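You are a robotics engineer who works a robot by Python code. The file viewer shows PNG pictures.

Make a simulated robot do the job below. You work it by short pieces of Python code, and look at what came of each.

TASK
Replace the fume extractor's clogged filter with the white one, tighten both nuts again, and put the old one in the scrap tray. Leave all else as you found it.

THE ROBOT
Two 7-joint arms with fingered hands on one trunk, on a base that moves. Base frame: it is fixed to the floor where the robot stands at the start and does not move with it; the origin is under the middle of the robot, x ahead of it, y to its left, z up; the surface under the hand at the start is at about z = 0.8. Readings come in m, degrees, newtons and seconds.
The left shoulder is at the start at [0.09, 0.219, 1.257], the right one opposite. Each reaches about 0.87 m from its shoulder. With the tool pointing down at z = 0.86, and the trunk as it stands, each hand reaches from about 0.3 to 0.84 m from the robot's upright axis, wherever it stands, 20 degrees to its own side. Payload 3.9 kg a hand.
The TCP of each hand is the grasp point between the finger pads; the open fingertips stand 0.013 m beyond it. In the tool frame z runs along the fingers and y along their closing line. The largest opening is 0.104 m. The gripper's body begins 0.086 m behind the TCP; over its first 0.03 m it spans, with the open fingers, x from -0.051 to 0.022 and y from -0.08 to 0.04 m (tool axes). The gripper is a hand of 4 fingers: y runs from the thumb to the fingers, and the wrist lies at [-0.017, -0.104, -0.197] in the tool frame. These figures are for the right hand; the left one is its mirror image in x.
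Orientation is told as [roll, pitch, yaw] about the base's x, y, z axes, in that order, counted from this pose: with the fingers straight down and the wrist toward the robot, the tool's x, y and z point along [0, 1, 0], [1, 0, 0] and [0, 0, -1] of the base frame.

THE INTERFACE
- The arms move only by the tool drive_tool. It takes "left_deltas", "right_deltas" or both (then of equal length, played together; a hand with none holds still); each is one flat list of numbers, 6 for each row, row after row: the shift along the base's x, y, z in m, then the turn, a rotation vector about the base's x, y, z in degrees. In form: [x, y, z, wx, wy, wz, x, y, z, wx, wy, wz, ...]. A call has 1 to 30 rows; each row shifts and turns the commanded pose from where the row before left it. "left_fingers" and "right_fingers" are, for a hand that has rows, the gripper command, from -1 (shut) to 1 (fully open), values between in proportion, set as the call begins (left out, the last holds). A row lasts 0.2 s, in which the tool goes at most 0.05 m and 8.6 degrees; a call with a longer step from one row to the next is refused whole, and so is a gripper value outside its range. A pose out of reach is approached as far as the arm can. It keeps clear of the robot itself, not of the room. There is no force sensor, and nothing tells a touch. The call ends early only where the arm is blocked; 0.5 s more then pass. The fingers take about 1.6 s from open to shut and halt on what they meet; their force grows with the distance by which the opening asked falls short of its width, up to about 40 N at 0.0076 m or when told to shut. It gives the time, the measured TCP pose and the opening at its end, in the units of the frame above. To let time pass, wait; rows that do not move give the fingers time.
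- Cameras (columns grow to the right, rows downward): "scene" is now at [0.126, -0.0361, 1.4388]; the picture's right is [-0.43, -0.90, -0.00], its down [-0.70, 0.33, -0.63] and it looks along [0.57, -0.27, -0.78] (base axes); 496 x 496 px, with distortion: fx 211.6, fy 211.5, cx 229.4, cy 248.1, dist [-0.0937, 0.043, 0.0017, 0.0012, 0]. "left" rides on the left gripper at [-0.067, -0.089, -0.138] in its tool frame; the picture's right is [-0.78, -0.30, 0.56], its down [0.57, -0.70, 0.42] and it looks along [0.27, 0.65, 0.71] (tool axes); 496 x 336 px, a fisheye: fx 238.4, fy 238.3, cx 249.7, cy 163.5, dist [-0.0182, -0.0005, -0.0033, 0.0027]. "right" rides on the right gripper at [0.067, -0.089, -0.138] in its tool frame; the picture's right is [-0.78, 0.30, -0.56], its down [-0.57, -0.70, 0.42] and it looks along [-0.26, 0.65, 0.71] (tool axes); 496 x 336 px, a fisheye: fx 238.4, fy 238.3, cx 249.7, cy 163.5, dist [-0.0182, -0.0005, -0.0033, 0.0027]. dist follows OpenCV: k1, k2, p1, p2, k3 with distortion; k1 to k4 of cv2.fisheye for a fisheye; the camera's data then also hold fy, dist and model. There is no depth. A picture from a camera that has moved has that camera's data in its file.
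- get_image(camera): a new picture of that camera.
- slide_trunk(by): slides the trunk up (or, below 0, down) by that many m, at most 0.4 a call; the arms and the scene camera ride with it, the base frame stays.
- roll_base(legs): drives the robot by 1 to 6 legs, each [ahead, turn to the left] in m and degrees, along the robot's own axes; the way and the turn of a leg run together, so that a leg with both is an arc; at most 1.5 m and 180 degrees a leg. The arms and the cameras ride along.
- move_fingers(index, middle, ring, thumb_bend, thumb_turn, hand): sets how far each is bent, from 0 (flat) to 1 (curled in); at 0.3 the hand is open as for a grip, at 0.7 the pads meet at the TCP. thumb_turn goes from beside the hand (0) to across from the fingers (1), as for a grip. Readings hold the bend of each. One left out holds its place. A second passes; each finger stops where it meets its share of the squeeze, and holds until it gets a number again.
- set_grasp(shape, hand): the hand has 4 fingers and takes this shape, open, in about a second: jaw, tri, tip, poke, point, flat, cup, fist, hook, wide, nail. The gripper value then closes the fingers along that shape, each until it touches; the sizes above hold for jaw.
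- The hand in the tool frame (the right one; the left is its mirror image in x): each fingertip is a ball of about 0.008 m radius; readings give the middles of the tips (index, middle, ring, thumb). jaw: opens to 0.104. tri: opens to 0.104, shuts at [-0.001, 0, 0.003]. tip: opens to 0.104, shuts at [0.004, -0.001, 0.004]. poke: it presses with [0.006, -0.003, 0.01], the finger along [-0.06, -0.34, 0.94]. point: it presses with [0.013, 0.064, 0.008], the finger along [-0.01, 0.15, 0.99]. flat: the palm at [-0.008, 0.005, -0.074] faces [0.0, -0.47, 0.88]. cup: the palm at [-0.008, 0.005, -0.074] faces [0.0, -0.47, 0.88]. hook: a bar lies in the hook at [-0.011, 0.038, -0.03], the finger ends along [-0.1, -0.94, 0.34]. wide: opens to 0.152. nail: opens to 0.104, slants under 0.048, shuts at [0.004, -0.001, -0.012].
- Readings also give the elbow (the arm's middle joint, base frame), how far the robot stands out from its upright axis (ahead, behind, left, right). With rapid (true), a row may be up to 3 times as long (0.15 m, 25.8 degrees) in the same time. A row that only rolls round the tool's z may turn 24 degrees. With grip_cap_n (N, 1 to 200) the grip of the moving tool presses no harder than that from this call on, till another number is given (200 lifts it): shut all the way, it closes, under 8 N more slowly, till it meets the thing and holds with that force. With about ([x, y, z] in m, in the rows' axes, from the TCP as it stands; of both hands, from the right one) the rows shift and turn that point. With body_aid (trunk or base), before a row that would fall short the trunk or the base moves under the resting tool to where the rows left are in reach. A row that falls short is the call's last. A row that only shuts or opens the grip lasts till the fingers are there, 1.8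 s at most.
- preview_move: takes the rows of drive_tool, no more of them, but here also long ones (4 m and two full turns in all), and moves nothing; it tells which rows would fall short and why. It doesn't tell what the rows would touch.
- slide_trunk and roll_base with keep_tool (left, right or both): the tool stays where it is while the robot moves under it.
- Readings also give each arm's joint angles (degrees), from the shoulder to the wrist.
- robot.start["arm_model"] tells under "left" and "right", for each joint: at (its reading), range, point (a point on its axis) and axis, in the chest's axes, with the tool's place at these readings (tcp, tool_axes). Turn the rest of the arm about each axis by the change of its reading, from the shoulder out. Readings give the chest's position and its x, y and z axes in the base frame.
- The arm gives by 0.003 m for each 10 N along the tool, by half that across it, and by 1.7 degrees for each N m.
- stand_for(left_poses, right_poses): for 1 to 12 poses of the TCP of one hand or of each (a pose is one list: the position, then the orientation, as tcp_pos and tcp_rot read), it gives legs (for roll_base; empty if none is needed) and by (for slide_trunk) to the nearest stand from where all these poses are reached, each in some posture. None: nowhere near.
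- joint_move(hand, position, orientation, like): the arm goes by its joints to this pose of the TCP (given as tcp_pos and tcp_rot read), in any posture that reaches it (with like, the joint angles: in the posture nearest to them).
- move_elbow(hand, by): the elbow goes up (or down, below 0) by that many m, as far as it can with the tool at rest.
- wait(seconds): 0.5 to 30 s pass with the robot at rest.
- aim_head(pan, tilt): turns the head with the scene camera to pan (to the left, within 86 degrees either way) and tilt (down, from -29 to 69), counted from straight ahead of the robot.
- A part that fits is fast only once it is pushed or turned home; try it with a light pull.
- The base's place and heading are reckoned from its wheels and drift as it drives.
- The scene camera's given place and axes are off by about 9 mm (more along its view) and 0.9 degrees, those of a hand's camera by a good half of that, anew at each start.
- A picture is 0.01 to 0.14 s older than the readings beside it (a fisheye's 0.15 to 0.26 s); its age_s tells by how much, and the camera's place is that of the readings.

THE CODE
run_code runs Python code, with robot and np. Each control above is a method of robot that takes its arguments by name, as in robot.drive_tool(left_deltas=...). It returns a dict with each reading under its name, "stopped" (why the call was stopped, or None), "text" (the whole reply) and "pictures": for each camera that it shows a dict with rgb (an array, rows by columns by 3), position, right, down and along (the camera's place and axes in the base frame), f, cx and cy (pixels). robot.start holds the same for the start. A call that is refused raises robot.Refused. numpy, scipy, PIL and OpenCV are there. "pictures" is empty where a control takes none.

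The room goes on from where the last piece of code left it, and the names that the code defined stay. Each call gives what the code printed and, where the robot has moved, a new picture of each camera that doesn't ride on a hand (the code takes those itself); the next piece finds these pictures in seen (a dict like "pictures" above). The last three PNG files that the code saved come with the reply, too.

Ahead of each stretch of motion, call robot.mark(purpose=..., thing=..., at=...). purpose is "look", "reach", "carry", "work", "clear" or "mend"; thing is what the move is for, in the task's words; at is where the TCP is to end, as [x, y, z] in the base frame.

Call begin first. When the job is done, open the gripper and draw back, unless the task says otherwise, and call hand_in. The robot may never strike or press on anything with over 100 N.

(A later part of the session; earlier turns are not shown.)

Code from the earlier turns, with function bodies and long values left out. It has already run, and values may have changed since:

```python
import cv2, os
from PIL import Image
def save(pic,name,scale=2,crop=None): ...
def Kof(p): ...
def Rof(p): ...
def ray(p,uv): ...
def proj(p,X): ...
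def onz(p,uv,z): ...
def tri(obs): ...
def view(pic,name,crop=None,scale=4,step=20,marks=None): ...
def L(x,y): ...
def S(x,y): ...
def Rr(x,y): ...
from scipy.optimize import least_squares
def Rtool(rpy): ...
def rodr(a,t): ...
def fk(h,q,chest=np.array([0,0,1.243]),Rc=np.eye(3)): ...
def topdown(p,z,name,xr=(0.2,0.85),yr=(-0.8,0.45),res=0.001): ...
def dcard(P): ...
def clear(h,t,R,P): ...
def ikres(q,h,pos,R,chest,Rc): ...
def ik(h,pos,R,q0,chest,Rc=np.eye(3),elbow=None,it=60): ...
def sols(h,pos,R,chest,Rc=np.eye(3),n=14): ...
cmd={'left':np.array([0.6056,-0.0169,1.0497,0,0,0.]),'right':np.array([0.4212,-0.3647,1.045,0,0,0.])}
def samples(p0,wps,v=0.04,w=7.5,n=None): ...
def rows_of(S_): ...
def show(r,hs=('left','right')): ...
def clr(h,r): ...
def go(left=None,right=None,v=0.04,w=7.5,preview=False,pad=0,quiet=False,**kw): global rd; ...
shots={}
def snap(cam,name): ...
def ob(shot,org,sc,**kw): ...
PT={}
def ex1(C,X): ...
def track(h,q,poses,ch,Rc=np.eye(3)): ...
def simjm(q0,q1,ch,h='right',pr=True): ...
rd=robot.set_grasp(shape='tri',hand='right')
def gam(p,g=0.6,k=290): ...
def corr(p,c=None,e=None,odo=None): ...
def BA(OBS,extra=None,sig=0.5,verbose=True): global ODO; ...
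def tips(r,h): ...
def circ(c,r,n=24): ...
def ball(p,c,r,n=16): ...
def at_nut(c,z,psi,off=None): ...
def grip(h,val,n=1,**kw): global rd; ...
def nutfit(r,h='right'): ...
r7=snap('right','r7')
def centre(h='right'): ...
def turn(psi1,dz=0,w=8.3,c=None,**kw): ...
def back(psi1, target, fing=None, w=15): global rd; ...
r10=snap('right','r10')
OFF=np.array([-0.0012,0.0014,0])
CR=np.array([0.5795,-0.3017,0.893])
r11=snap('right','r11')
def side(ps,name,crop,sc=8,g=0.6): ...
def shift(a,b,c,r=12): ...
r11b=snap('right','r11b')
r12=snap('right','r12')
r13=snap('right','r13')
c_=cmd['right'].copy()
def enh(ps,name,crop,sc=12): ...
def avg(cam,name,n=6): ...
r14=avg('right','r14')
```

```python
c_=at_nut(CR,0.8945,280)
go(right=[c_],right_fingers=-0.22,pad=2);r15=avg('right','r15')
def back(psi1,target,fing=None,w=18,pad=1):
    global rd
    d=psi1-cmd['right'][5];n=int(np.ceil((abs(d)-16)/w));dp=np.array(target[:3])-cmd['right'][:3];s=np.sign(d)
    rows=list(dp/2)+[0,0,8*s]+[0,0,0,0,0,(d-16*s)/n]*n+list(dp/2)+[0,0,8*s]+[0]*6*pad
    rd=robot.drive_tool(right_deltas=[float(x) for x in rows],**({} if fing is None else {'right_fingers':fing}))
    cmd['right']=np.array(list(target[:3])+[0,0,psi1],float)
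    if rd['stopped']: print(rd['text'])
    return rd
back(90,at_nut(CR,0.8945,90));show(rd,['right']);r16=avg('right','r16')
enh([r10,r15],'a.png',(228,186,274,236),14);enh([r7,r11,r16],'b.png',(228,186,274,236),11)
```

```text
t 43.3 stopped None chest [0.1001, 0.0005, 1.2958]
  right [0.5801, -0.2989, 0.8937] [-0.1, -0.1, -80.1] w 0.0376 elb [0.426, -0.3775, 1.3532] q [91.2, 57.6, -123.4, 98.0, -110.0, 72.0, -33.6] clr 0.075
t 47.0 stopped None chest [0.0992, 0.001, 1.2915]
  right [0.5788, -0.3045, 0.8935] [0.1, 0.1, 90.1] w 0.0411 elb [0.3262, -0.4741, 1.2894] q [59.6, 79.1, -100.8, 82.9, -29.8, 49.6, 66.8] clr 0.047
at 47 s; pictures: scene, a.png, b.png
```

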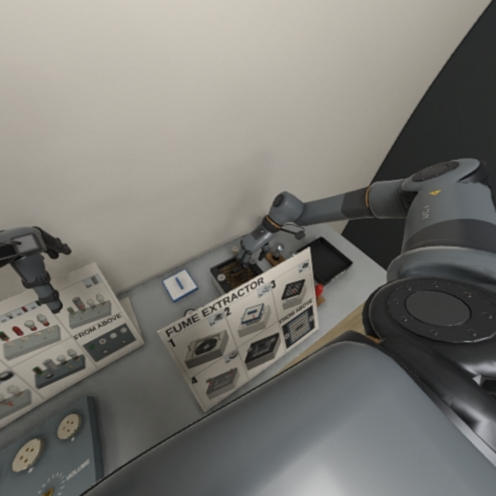

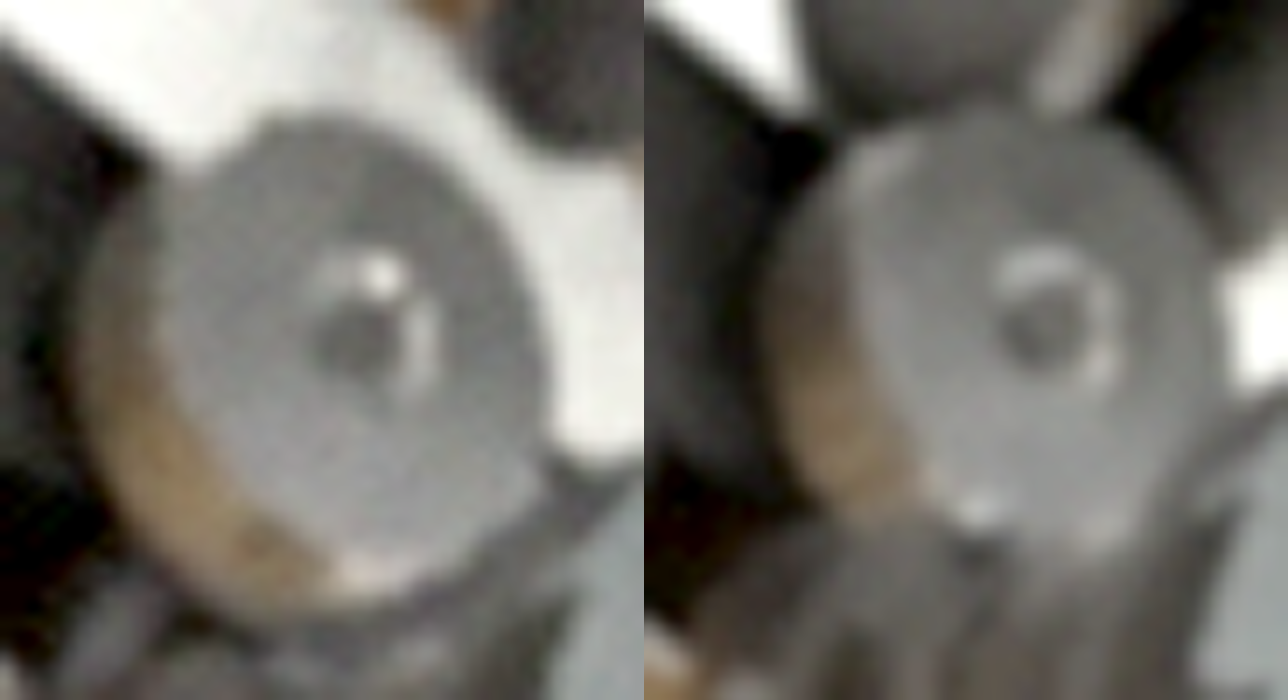

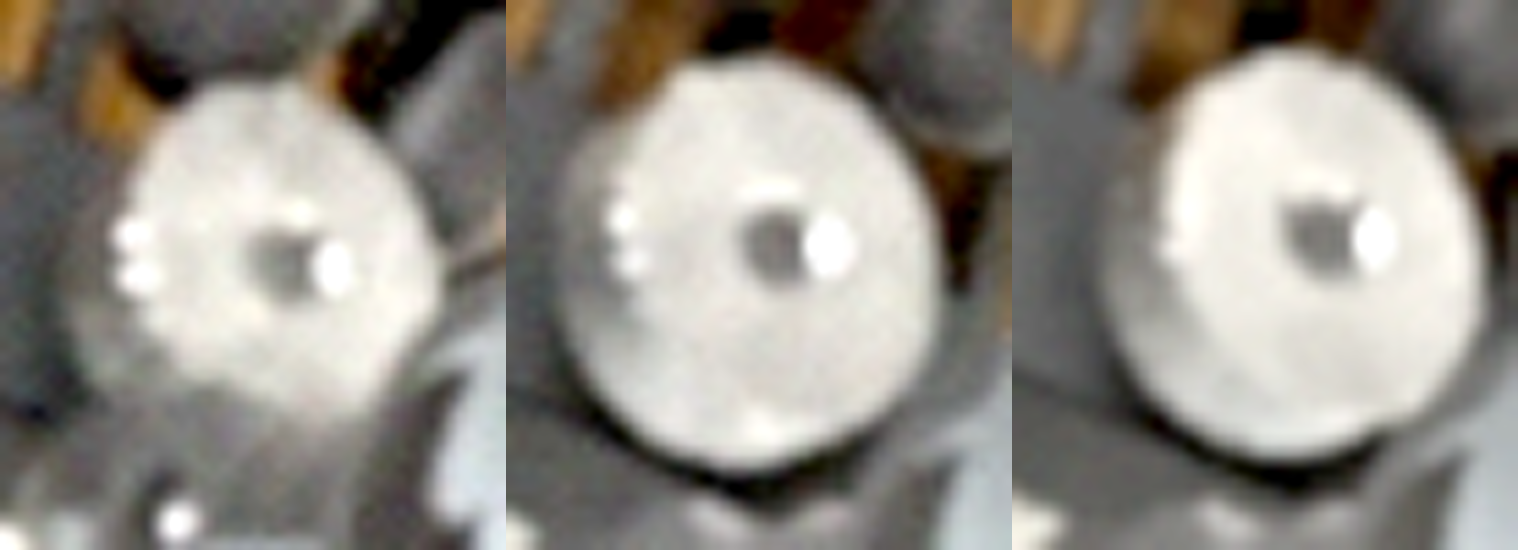

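```python
def match(a,b,ca,cb,r=10,m=7):
    A=cv2.cvtColor(a['rgb'],cv2.COLOR_RGB2GRAY).astype(np.float32);B=cv2.cvtColor(b['rgb'],cv2.COLOR_RGB2GRAY).astype(np.float32)
    T_=cv2.resize(cv2.getRectSubPix(A,(2*r+1,2*r+1),(float(ca[0]),float(ca[1]))),None,fx=8,fy=8,interpolation=cv2.INTER_CUBIC)
    S_=cv2.resize(cv2.getRectSubPix(B,(2*(r+m)+1,2*(r+m)+1),(float(cb[0]),float(cb[1]))),None,fx=8,fy=8,interpolation=cv2.INTER_CUBIC)
    R_=cv2.matchTemplate(S_,T_,cv2.TM_CCOEFF_NORMED);_,mx,_,l=cv2.minMaxLoc(R_);return np.array(cb)+np.array(l)/8-m,mx
def rise(ref,new,nut,feat,r=5):
    pa=corr(ref);pb=corr(new);X=[];uv=[]
    for P_ in feat:
        ca=proj(pa,P_);u_,mx=match(ref,new,ca,proj(pb,P_))
        if mx>0.9: X.append(P_);uv.append(u_)
    X=np.array(X);uv=np.array(uv)
    f=lambda e:np.r_[(proj(corr(new,e=e),X)-uv).ravel()/0.2,e/np.r_[[.002]*3,[.02]*3]]
    e=least_squares(f,np.zeros(6),loss='soft_l1',x_scale=1e-3).x;pb=corr(new,e=e)
    ca=proj(pa,nut);u_,mx=match(ref,new,ca,proj(pb,nut),r=r);d=u_-proj(pb,nut);J=proj(pb,nut+[0,0,.001])-proj(pb,nut)
    return 'n %d rms %.2f d %s rise %.2f mm (%.2f)'%(len(X),np.sqrt(((proj(pb,X)-uv)**2).mean()),d,d@J/(J@J),mx)
pa=corr(r16)
featR=[PT[k] for k in('k2','cNL','cNRb','nL','plR','plL','BR2')]+[onz(pa,uv,0.8807) for uv in[(191,171),(229,93),(228,192),(210,181)]]
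for s_ in('r7','r11','r12','r16'): print(s_,rise(r16,shots[s_],PT['nR'],featR),'|',rise(r16,shots[s_],PT['nR'],featR,r=14))
```

```text
r7 n 9 rms 0.27 d [-0.125  0.75 ] rise -0.53 mm (0.98) | n 9 rms 0.27 d [-0.625  0.375] rise -0.86 mm (0.85)
r11 n 9 rms 1.50 d [-0.25 -0.25] rise -0.13 mm (0.97) | n 9 rms 1.50 d [-0.375 -0.625] rise -0.07 mm (0.96)
r12 n 9 rms 0.43 d [0.375 0.5  ] rise 0.15 mm (0.96) | n 9 rms 0.43 d [ 0.25  -0.375] rise 0.45 mm (0.80)
r16 n 11 rms 0.00 d [0. 0.] rise 0.00 mm (1.00) | n 11 rms 0.00 d [0. 0.] rise 0.00 mm (1.00)
at 47 s; pictures: none, as the robot has not moved
```

```python
OFF0=np.array([-0.0012,0.0012,0])
def take(C,cap=25):
    global OFF
    b=np.array(rd['right_tcp_pos']);grip('right',-1,grip_cap_n=cap);a=np.array(rd['right_tcp_pos']);sh_=(a-b)*[1,1,0]
    OFF=Rtool(cmd['right'][3:]).T@((C-cmd['right'][:3]-sh_)*[1,1,0])
    print('grip shift',sh_*1000,'z',a[2],'w',rd['right_gripper_width'],'OFF',OFF*1000,'fit',nutfit(rd)[0]*1000)
def err(h='right'): return (np.array(rd[h+'_tcp_pos'])-cmd[h][:3])*1000
print(err())
take(CR);ra=avg('right','r17')
turn(280,0.004,c=CR,pad=1);print('err',err(),nutfit(rd))
rb=avg('right','r18');side([r13,rb],'a.png',(170,140,290,260),6)
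```

```text
[ 0.5 -1.4 -1. ]
grip shift [0.  0.4 0. ] z 0.8936 w 0.0182 OFF [-1.2  1.   0. ] fit [-2.5046  0.7185]
t 54.6 stopped None chest [0.1006, -0.0009, 1.2927]
  right [0.5815, -0.3015, 0.8946] [0.1, 0.0, -80.0] w 0.0173 elb [0.4253, -0.3848, 1.355] q [91.2, 58.8, -122.6, 98.9, -110.6, 72.5, -34.0] clr 0.074
err [ 0.9919 -0.9932 -3.9   ] (array([-0.0016,  0.0015]), np.float64(0.009645379070183525), array([ 0.5802, -0.3033,  0.8918]))
at 55 s; pictures: scene, a.png
```

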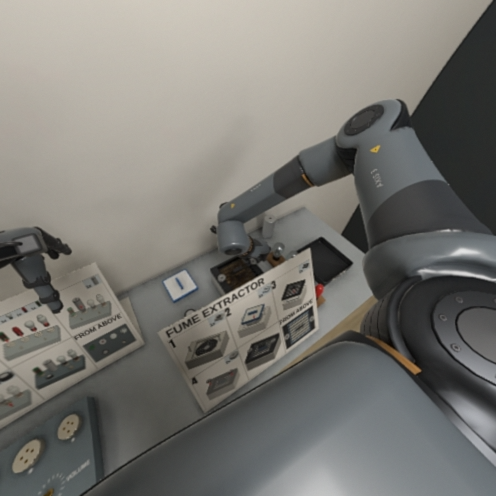

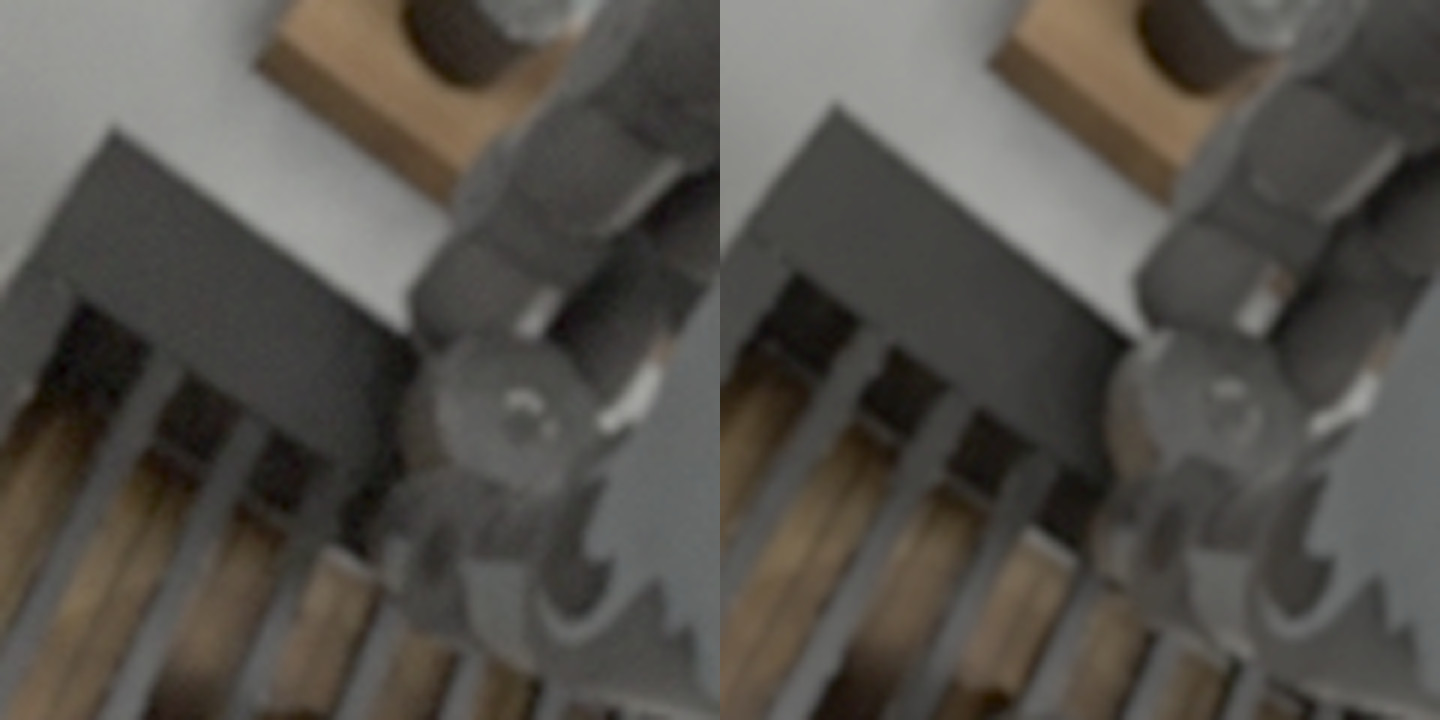

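```python
p=corr(r10);blk=onz(p,(213.5,150.5),0.805);blk2=onz(p,(236.5,119),0.82)
feat280={'cFR':PT['cFR'],'k1':PT['k1'],'cyl':PT['cyl'],'blk':blk,'blk2':blk2,'sl':onz(p,(182,186),0.8807),'sl2':onz(p,(106,314),0.8807)}
for s_ in('r9','r13','r14','r15','r18'):
    q=corr(shots[s_]);print(s_,shots[s_]['age_s'],{k:np.round(match(r10,shots[s_],proj(p,X),proj(q,X))[0]-proj(q,X),1).tolist() for k,X in feat280.items()})
```

```text
r9 0.242 {'cFR': [-1.2, 0.1], 'k1': [-2.8, 2.4], 'cyl': [-6.4, -3.1], 'blk': [-2.6, -2.2], 'blk2': [-3.2, -3.0], 'sl': [-0.2, 0.6], 'sl2': [5.4, 4.1]}
r13 0.244 {'cFR': [-1.1, 0.1], 'k1': [-2.5, 2.6], 'cyl': [-6.0, -3.5], 'blk': [-2.1, -2.2], 'blk2': [-3.1, -3.2], 'sl': [-0.2, 0.6], 'sl2': [5.2, 4.9]}
r14 0.242 {'cFR': [1.2, -0.8], 'k1': [2.5, 0.4], 'cyl': [0.8, 0.9], 'blk': [1.8, 0.2], 'blk2': [1.0, 0.1], 'sl': [1.2, -1.2], 'sl2': [1.4, -2.8]}
r15 0.254 {'cFR': [1.9, -0.4], 'k1': [2.2, 0.5], 'cyl': [1.2, 0.2], 'blk': [2.2, 0.6], 'blk2': [1.8, 0.4], 'sl': [1.9, -0.2], 'sl2': [1.4, -0.4]}
r18 0.259 {'cFR': [-0.6, -0.6], 'k1': [0.8, 0.5], 'cyl': [-0.4, 0.2], 'blk': [0.1, 0.0], 'blk2': [-0.4, -0.2], 'sl': [-0.8, -1.0], 'sl2': [-0.9, -2.8]}
at 55 s; pictures: none, as the robot has not moved
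```

```python
log=[]
def regrip(C,z,psi,w=18):
    global OFF
    c_=cmd['right'].copy();dz=z-c_[2]
    rdl=robot.drive_tool(right_deltas=[0,0,float(dz),0,0,0]+[0.]*12,right_fingers=-0.24);cmd['right'][2]=z
    OFF=OFF0.copy();back(psi,at_nut(C,z,psi),w=w)
def unstroke(C,z,pull=0.004):
    regrip(C,z,90);e0=err();pic=avg('right','u%d'%len(log),4)
    take(C);z0=rd['right_tcp_pos'][2]
    turn(280,pull,c=C,pad=1,quiet=True);z1=rd['right_tcp_pos'][2]
    log.append((z,z0,z1));print('pre err',e0,'end err',err(),'rose %.1f'%((z1-z0)*1000),'w',rd['right_gripper_width'],'elb',rd['right_elbow'],'clr %.3f'%clr('right',rd),rd['stopped'])
    return pic
pic=unstroke(CR,0.895);print(rise(r16,pic,PT['nR'],featR),rise(r16,pic,PT['nR'],featR,r=14))
rb=avg('right','r19');side([pic,rb],'a.png',(190,160,290,260),7)
```

```text
grip shift [ 0.4 -0.1 -0. ] z 0.8939 w 0.0156 OFF [-0.8  1.3  0. ] fit [-3.1482 -0.1191]
pre err [-1.2  0.8 -0.7] end err [ 1.8379 -0.6192 -1.4   ] rose 3.7 w 0.0134 elb [0.421, -0.3879, 1.3525] clr 0.074 None
n 9 rms 0.29 d [ 0.25 -0.5 ] rise 0.52 mm (0.98) n 9 rms 0.29 d [ 0.25 -0.5 ] rise 0.52 mm (0.98)
at 67 s; pictures: scene, a.png
```

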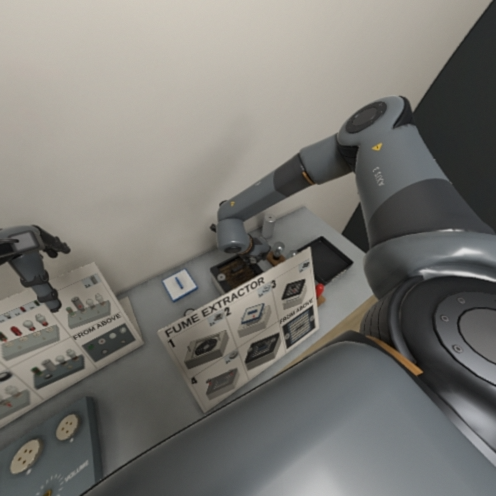

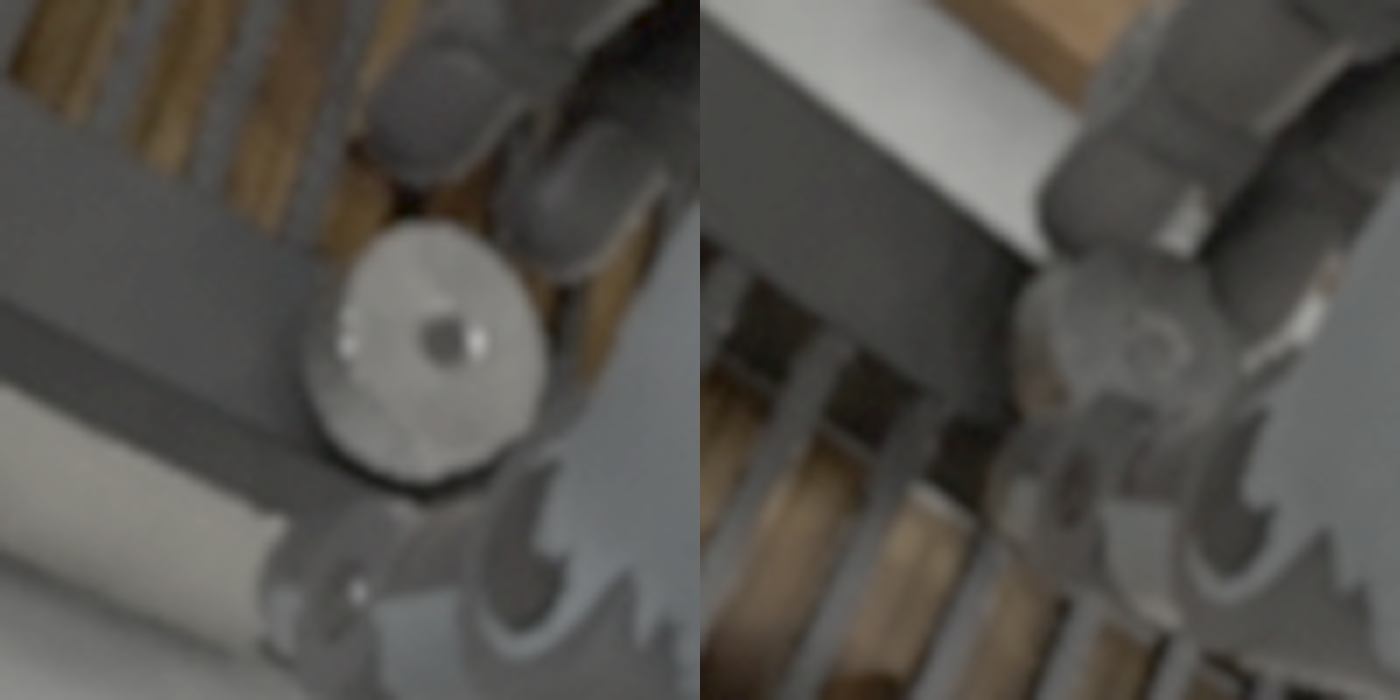

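```python
robot.mark(purpose='carry',thing='right nut',at=[0.58,-0.30,0.915])
c_=cmd['right'].copy();c_[2]+=0.006
go(right=[c_],v=0.003,pad=2);print(err(),rd['right_fingertips'])
r20=avg('right','r20');side([rb,r20],'a.png',(190,160,290,260),7)
```

```text
t 68.5 stopped None chest [0.1, 0.0001, 1.2905]
  right [0.5803, -0.3005, 0.9007] [0.0, 0.0, -80.1] w 0.0124 elb [0.4181, -0.3866, 1.3543] q [92.6, 59.6, -122.8, 100.1, -109.7, 73.3, -34.3] clr 0.075
[ 0.2379 -0.2192 -4.3   ] [[0.0083, 0.014, 0.0037], [-0.011, 0.0143, 0.0031], [-0.0295, -0.0038, -0.0646], [-0.0005, -0.018, 0.0028]]
at 69 s; pictures: scene, a.png
```

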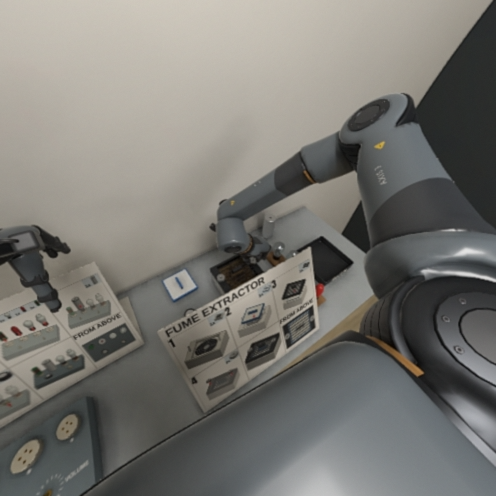

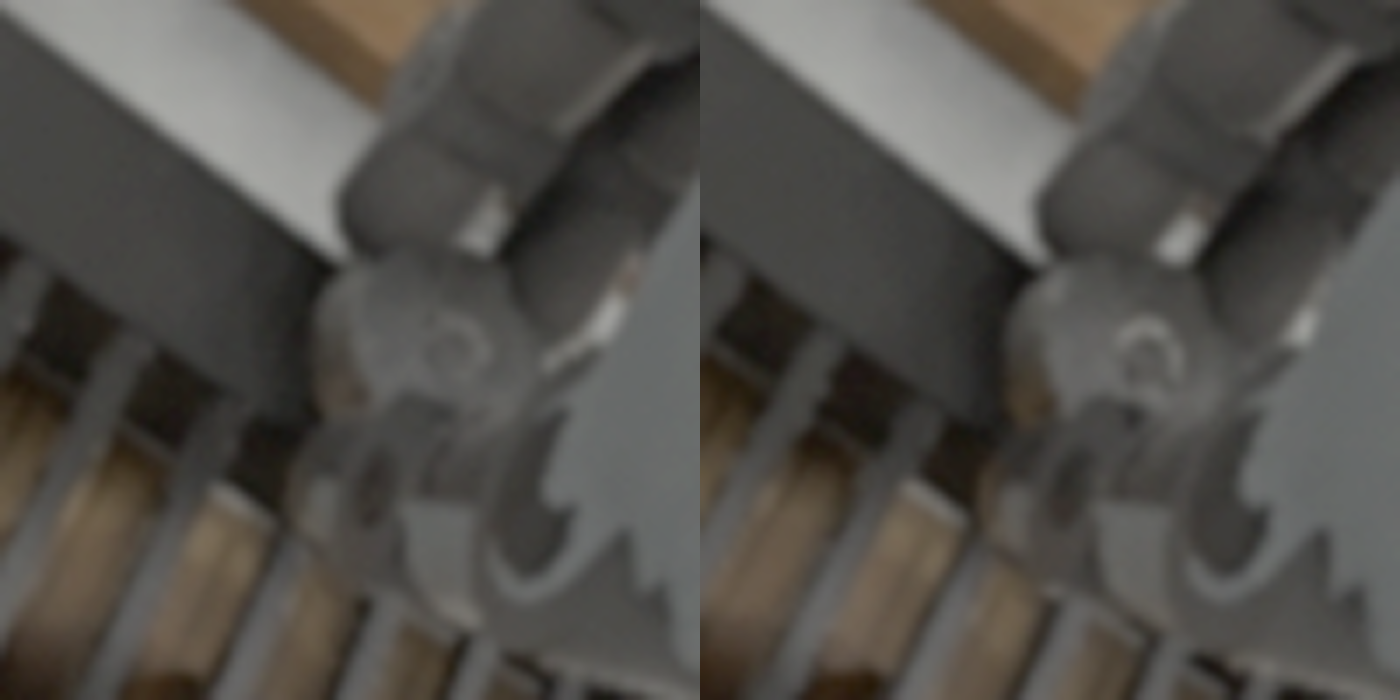

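```python
p=corr(r14)
f280={'k1':PT['k1'],'cyl':PT['cyl'],'blk':blk,'blk2':blk2,'cFR':PT['cFR'],'sl':feat280['sl'],'sl2':feat280['sl2'],'hnd':onz(p,(215,313),0.893),'nut':PT['nR']}
for s_ in('r15','r18','r19','r20'):
    q=corr(shots[s_]);print(s_,shots[s_]['rd']['right_tcp_pos'],{k:np.round(match(r14,shots[s_],proj(p,X),proj(q,X),r=6 if k=='nut' else 10,m=9)[0]-proj(q,X),1).tolist() for k,X in f280.items()})
print({k:np.round(proj(p,X+[0,0,.001])-proj(p,X),2).tolist() for k,X in f280.items()})
side([r14,r20],'a.png',(90,100,300,336),3.7)
```

```text
r15 [0.5801, -0.2989, 0.8937] {'k1': [-0.2, 0.2], 'cyl': [0.8, -0.4], 'blk': [0.4, 0.2], 'blk2': [0.6, 0.1], 'cFR': [0.6, 0.4], 'sl': [0.5, 0.9], 'sl2': [0.0, 2.5], 'hnd': [1.4, 2.0], 'nut': [0.9, 0.6]}
r18 [0.5815, -0.3015, 0.8946] {'k1': [-1.8, 0.2], 'cyl': [-1.1, -0.5], 'blk': [-1.6, -0.2], 'blk2': [-1.5, -0.5], 'cFR': [-1.9, 0.1], 'sl': [-2.1, 0.2], 'sl2': [-2.2, 0.0], 'hnd': [-2.5, 0.5], 'nut': [-1.4, -0.6]}
r19 [0.5819, -0.3009, 0.8976] {'k1': [-4.0, 0.0], 'cyl': [-3.9, -2.6], 'blk': [-3.4, -1.6], 'blk2': [-3.1, -1.9], 'cFR': [-3.8, -1.2], 'sl': [-3.8, -0.6], 'sl2': [-3.6, 2.8], 'hnd': [-2.2, 1.9], 'nut': [-1.6, -2.6]}
r20 [0.5803, -0.3005, 0.9007] {'k1': [-1.8, -2.5], 'cyl': [-1.2, -2.8], 'blk': [-1.6, -2.2], 'blk2': [-1.0, -2.2], 'cFR': [0.6, -3.4], 'sl': [-0.6, -2.1], 'sl2': [-5.4, 0.9], 'hnd': [-2.5, 3.5], 'nut': [3.8, -1.4]}
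{'k1': [0.11, -0.52], 'cyl': [0.41, -0.57], 'blk': [0.37, -0.37], 'blk2': [0.39, -0.4], 'cFR': [0.5, -0.57], 'sl': [0.48, -0.48], 'sl2': [0.06, 0.29], 'hnd': [0.74, 0.17], 'nut': [0.8, -0.36]}
at 69 s; pictures: a.png
```

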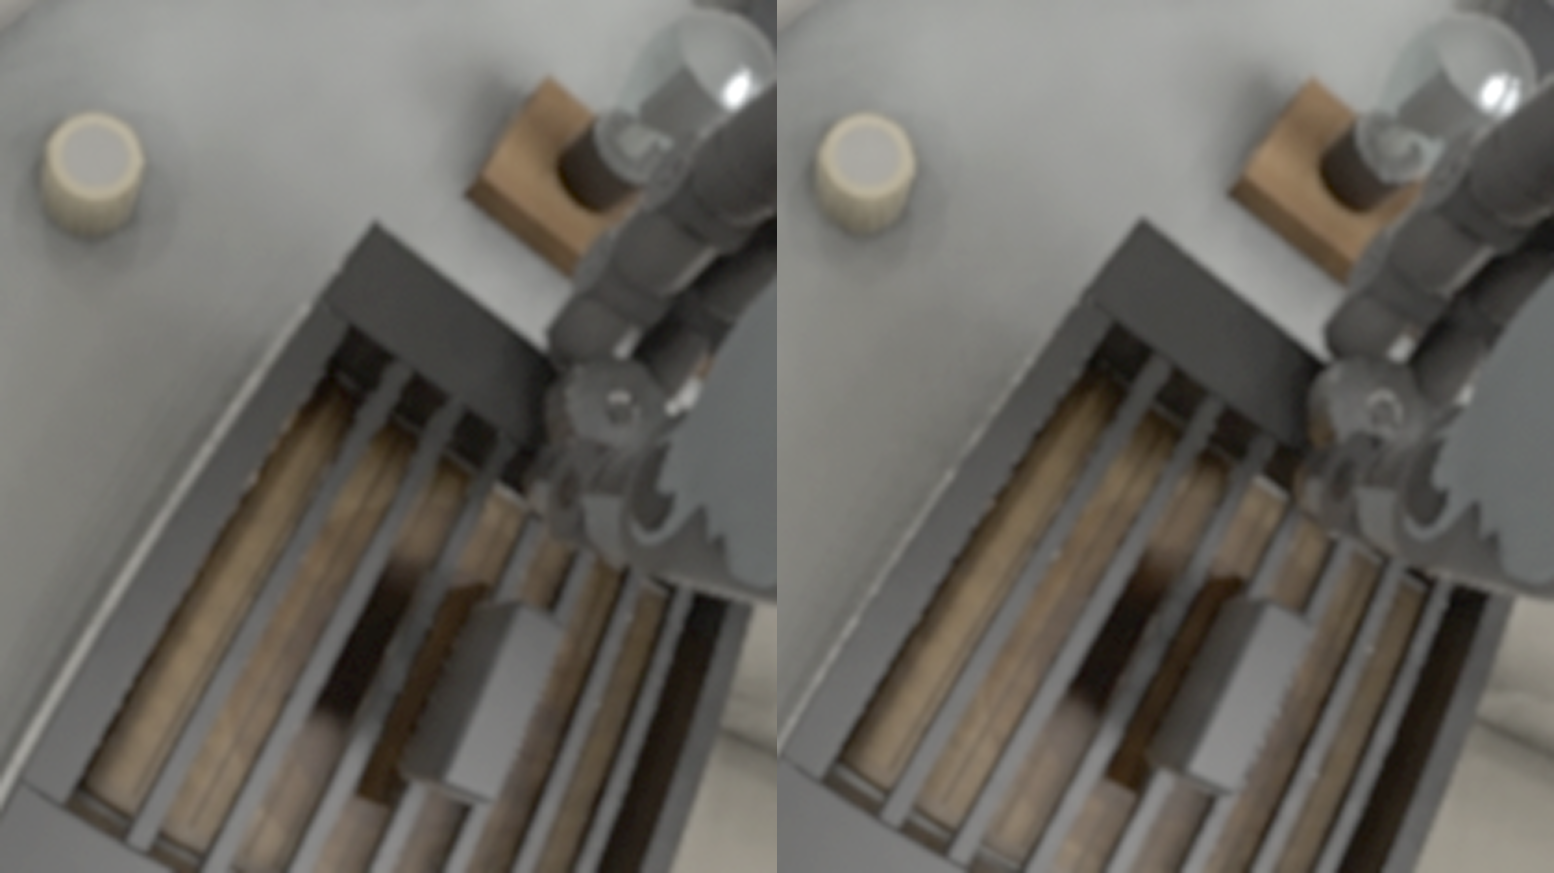

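```python
robot.mark(purpose='mend',thing='right nut: ease the pull so the extractor sits again',at=[0.58,-0.30,0.897])
c_=cmd['right'].copy();c_[2]-=0.007
go(right=[c_],v=0.003,pad=2);print(err(),rd['right_fingertips'])
r21=avg('right','r21')
for s_ in('r21',):
    q=corr(shots[s_]);print(s_,shots[s_]['rd']['right_tcp_pos'],{k:np.round(match(r14,shots[s_],proj(p,X),proj(q,X),r=6 if k=='nut' else 10,m=9)[0]-proj(q,X),1).tolist() for k,X in f280.items()})
enh([r14,shots['r18'],r21],'a.png',(222,180,280,250),9)
```

```text
t 70.0 stopped None chest [0.101, -0.0019, 1.2893]
  right [0.5802, -0.3006, 0.8958] [0.1, -0.2, -80.2] w 0.0125 elb [0.4218, -0.3855, 1.3516] q [91.9, 59.1, -122.8, 99.3, -110.0, 72.9, -34.1] clr 0.075
[ 0.1379 -0.3192 -2.2   ] [[0.0083, 0.014, 0.0037], [-0.0116, 0.0144, 0.0039], [-0.0295, -0.0038, -0.0646], [-0.0005, -0.018, 0.0028]]
r21 [0.5802, -0.3006, 0.8958] {'k1': [-1.0, -0.6], 'cyl': [-0.5, -1.1], 'blk': [-0.8, -0.6], 'blk2': [-0.4, -0.8], 'cFR': [1.0, -1.1], 'sl': [0.6, -1.2], 'sl2': [-1.8, -1.0], 'hnd': [-0.5, 0.2], 'nut': [7.2, 0.1]}
at 70 s; pictures: scene, a.png
```

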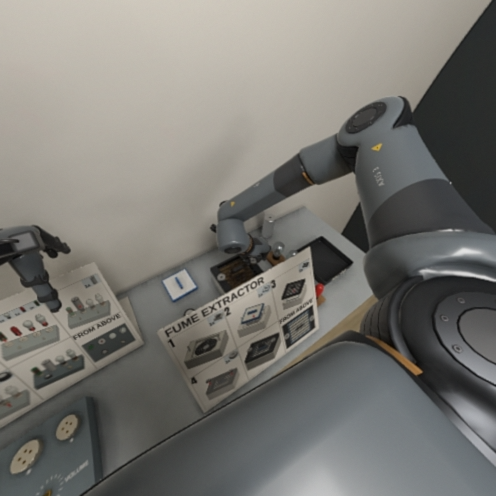

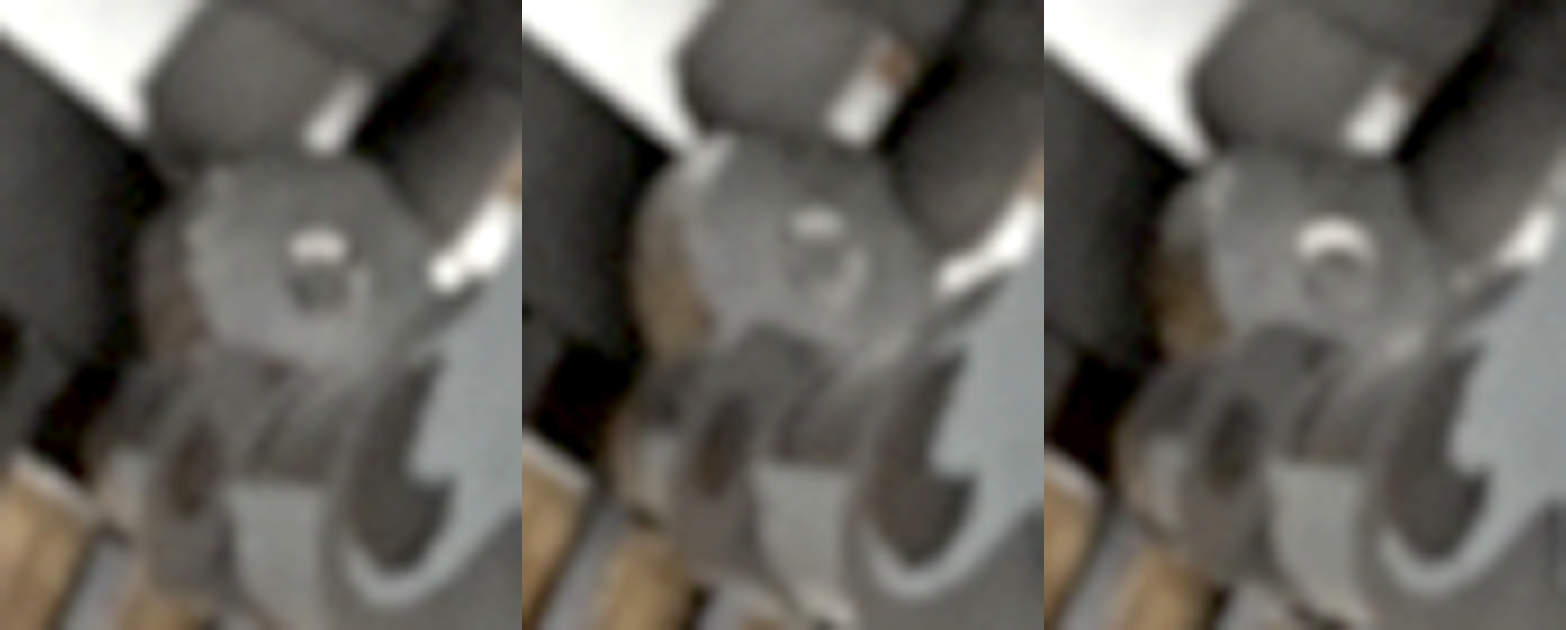

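```python
robot.mark(purpose='work',thing='right nut: unscrew',at=list(CR))
regrip(CR,0.895,90);pic=avg('right','r22');print(err())
featS=[PT[k] for k in('k2','plR','plL','BR2')];featC=[PT[k] for k in('cNL','cNRb','nL')]+featR[7:]
print('static',rise(r16,pic,PT['nR'],featS));print('cover',rise(r16,pic,PT['nR'],featC),rise(r16,pic,PT['nR'],featC,r=14))
q=corr(pic);pa=corr(r16)
print([np.round(match(r16,pic,proj(pa,X),proj(q,X))[0]-proj(q,X),1).tolist() for X in featS+featC+[PT['nR']]])
side([r16,pic],'a.png',(150,70,290,260),5.5)
```

```text
[ 1.  -1.7 -0.8]
static n 4 rms 0.08 d [-0.5   0.25] rise -0.66 mm (0.96)
cover n 5 rms 0.15 d [ 1.   -0.75] rise 1.44 mm (0.95) n 5 rms 0.15 d [ 1.   -0.75] rise 1.44 mm (0.97)
[[1.0, -0.2], [2.0, -1.3], [1.0, 0.0], [0.6, -0.2], [1.6, -0.4], [0.8, -1.9], [1.2, 0.1], [1.0, -0.9], [1.5, 0.0], [1.0, -1.1], [1.2, -1.5], [1.0, -1.4]]
at 76 s; pictures: scene, a.png
```

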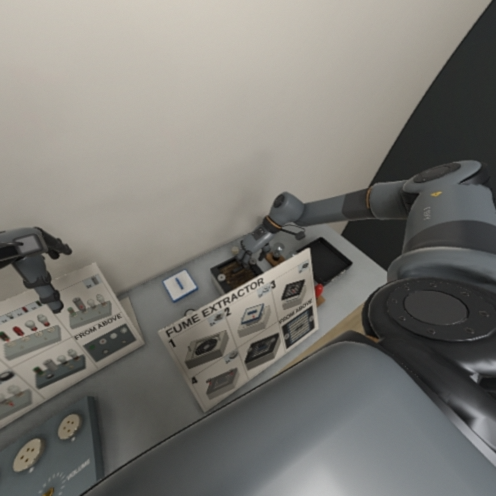

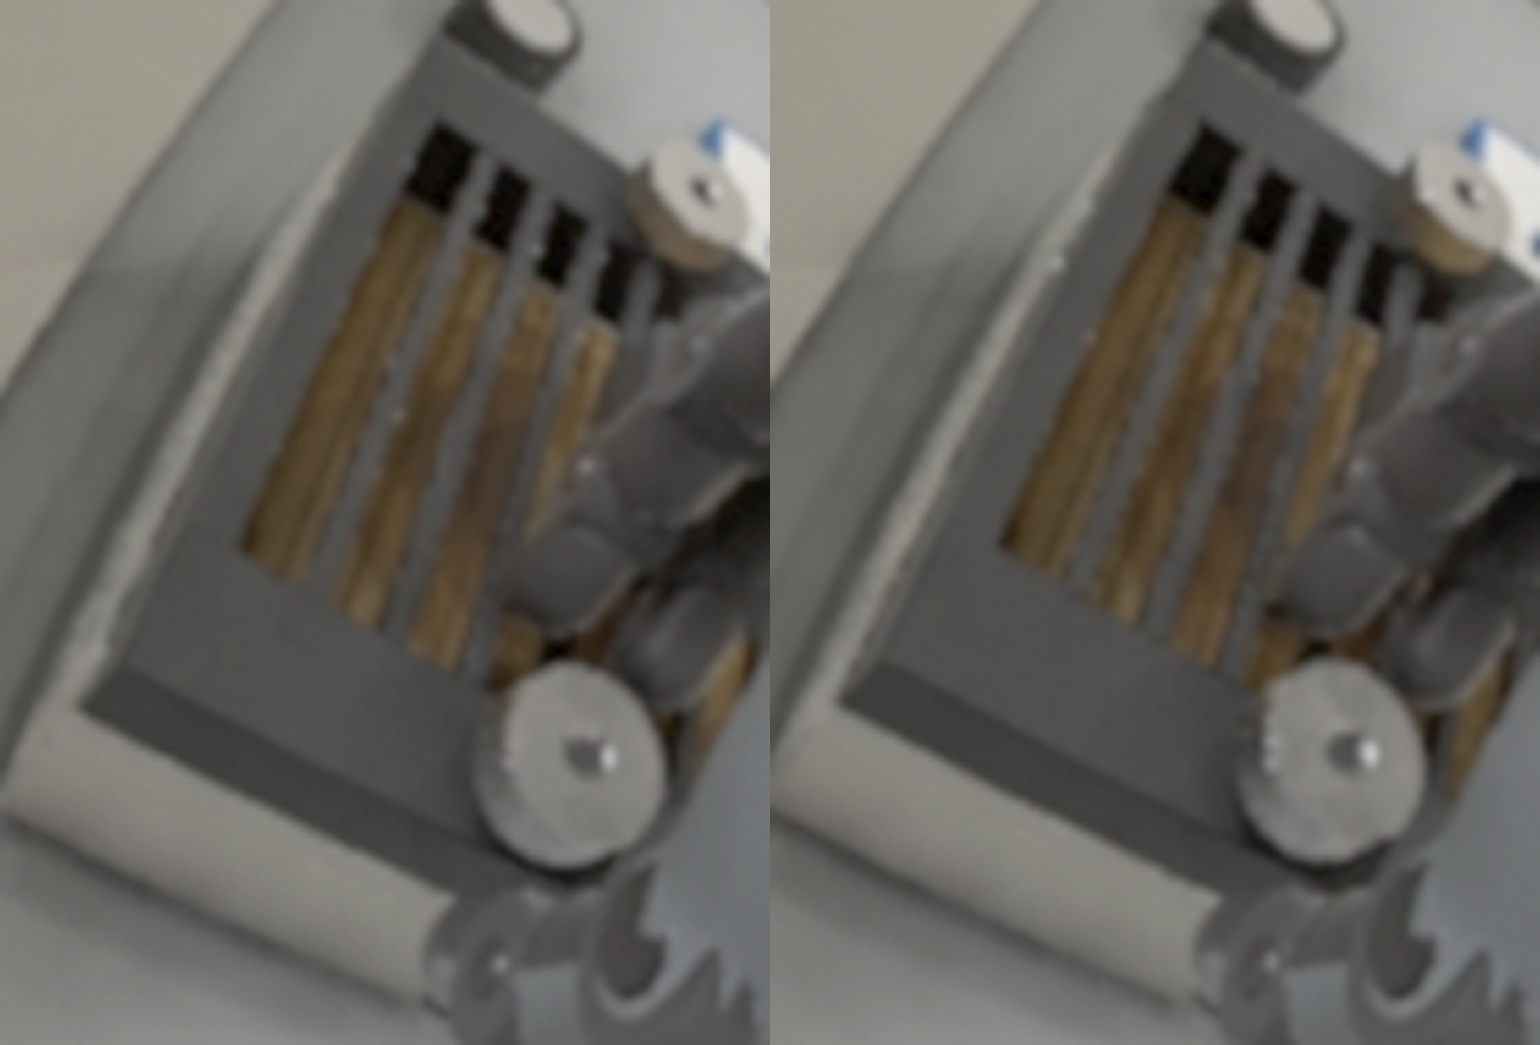

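```python
def take(C,cap=22,wt=0.6):
    global OFF
    b=np.array(rd['right_tcp_pos']);grip('right',-1,grip_cap_n=cap);a=np.array(rd['right_tcp_pos']);sh_=(a-b)*[1,1,0]
    R=Rtool(cmd['right'][3:]);o1=R.T@((C-cmd['right'][:3]-sh_)*[1,1,0]);o2=np.r_[nutfit(rd)[0],0]
    OFF=(1-wt)*o1+wt*o2;C[:2]=(cmd['right'][:3]+sh_+R@OFF)[:2]
    print('  grip shift',sh_[:2]*1000,'z',a[2],'w',rd['right_gripper_width'],'prior',o1[:2]*1000,'fit',o2[:2]*1000,'C',C[:2])
PA,PB=88,295
def unturn(C,pull=0.0028):
    take(C);z0=rd['right_tcp_pos'][2]
    turn(PB,pull,c=C,pad=2,quiet=True);z1=rd['right_tcp_pos'][2]
    print('  end err',err(),'rose %.1f'%((z1-z0)*1000),'w',rd['right_gripper_width'],'elb',rd['right_elbow'],'clr %.3f'%clr('right',rd),rd['stopped'])
    return z1-z0
unturn(CR)
r23=avg('right','r23');side([r21,r23],'a.png',(170,140,290,260),6)
```

```text
grip shift [0.4 1.4] z 0.8921 w 0.017 prior [-0.8 -0.2] fit [0.1129 0.1616] C [ 0.579  -0.3015]
  end err [-0.1738 -1.6389 -2.2   ] rose 3.5 w 0.0146 elb [0.4165, -0.3943, 1.3638] clr 0.045 None
at 84 s; pictures: scene, a.png
```

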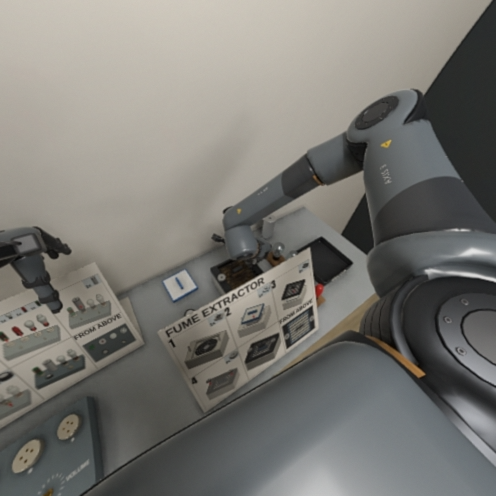

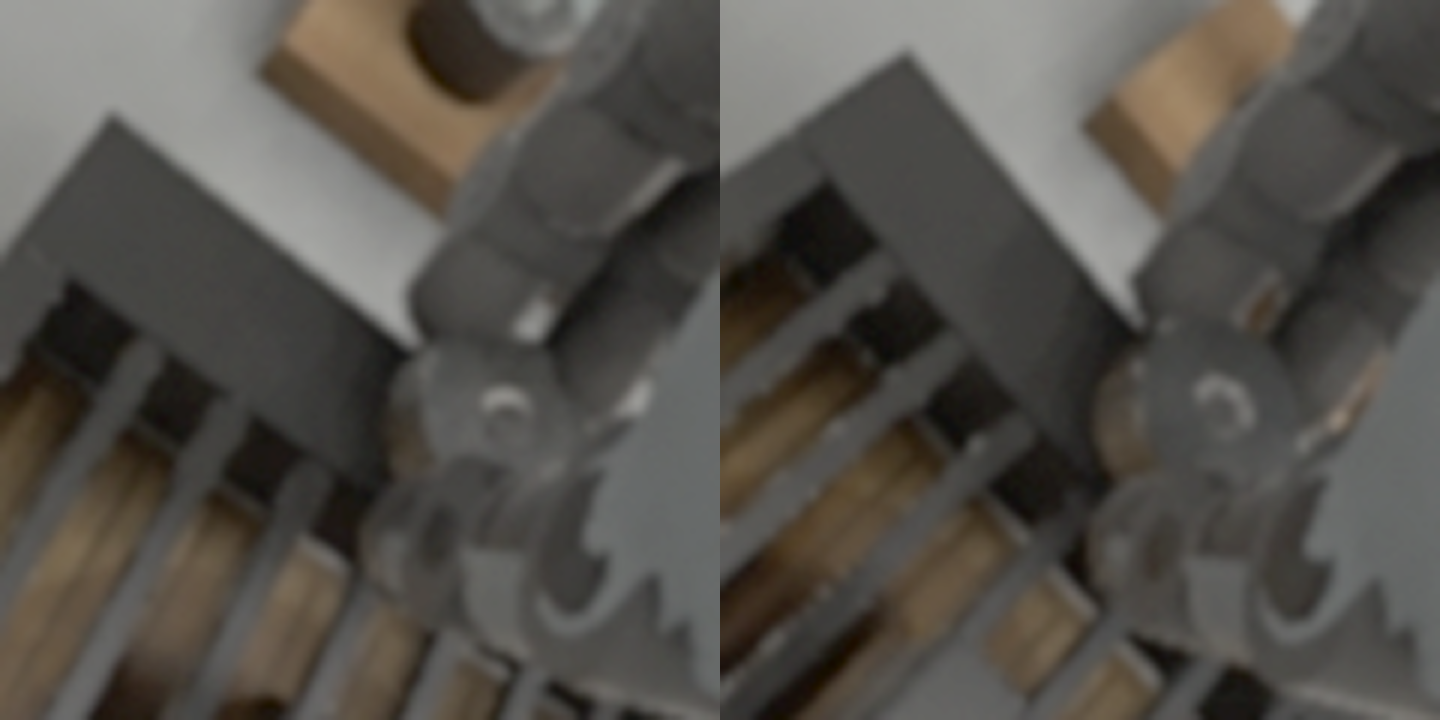

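```python
def gray(p): return cv2.cvtColor(p['rgb'],cv2.COLOR_RGB2GRAY).astype(np.float32)
def patch(p,X,r,res=0.0001):
    a=np.arange(-r,r+1e-9,res);A,B=np.meshgrid(a,a,indexing='ij')
    uv=proj(p,X+np.c_[A.ravel(),B.ravel(),0*A.ravel()]).astype(np.float32).reshape(*A.shape,2)
    return cv2.remap(np.sqrt(gray(p)),uv[...,0],uv[...,1],cv2.INTER_CUBIC)
def omatch(pa,pb,X,r=0.007,m=0.005,res=0.00015):
    T_=patch(pa,X,r,res);S_=patch(pb,X,r+m,res)
    R_=cv2.matchTemplate(S_,T_,cv2.TM_CCOEFF_NORMED);_,mx,_,l=cv2.minMaxLoc(R_)
    return proj(pb,X+[l[1]*res-m,l[0]*res-m,0]),mx
def pnp(new,X,uv,sp=0.003,sr=0.03):
    f=lambda e:np.r_[(proj(corr(new,e=e),X)-uv).ravel()/0.25,e/np.r_[[sp]*3,[sr]*3]]
    e=least_squares(f,np.zeros(6),loss='soft_l1',x_scale=1e-3).x;pb=corr(new,e=e);return pb,np.sqrt(((proj(pb,X)-uv)**2).mean())
def register(ref,new,feat,thr=0.85):
    pb=corr(new)
    for it in range(2):
        M=[(X,)+omatch(ref,pb,X) for X in feat];M=[m_ for m_ in M if m_[2]>thr]
        pb,rms=pnp(new,np.array([m_[0] for m_ in M]),np.array([m_[1] for m_ in M]))
    return pb,len(M),rms
ref280=corr(r14);ZC=0.8807
view(gam(r14),'a.png',(90,140,300,336),6,10)
enh([r14,shots['r18'],r19 if 'r19' in dir() else shots['r19'],r20,r21,r23],'b.png',(245,199,267,221),11)
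```

```text
at 84 s; pictures: a.png, b.png
```

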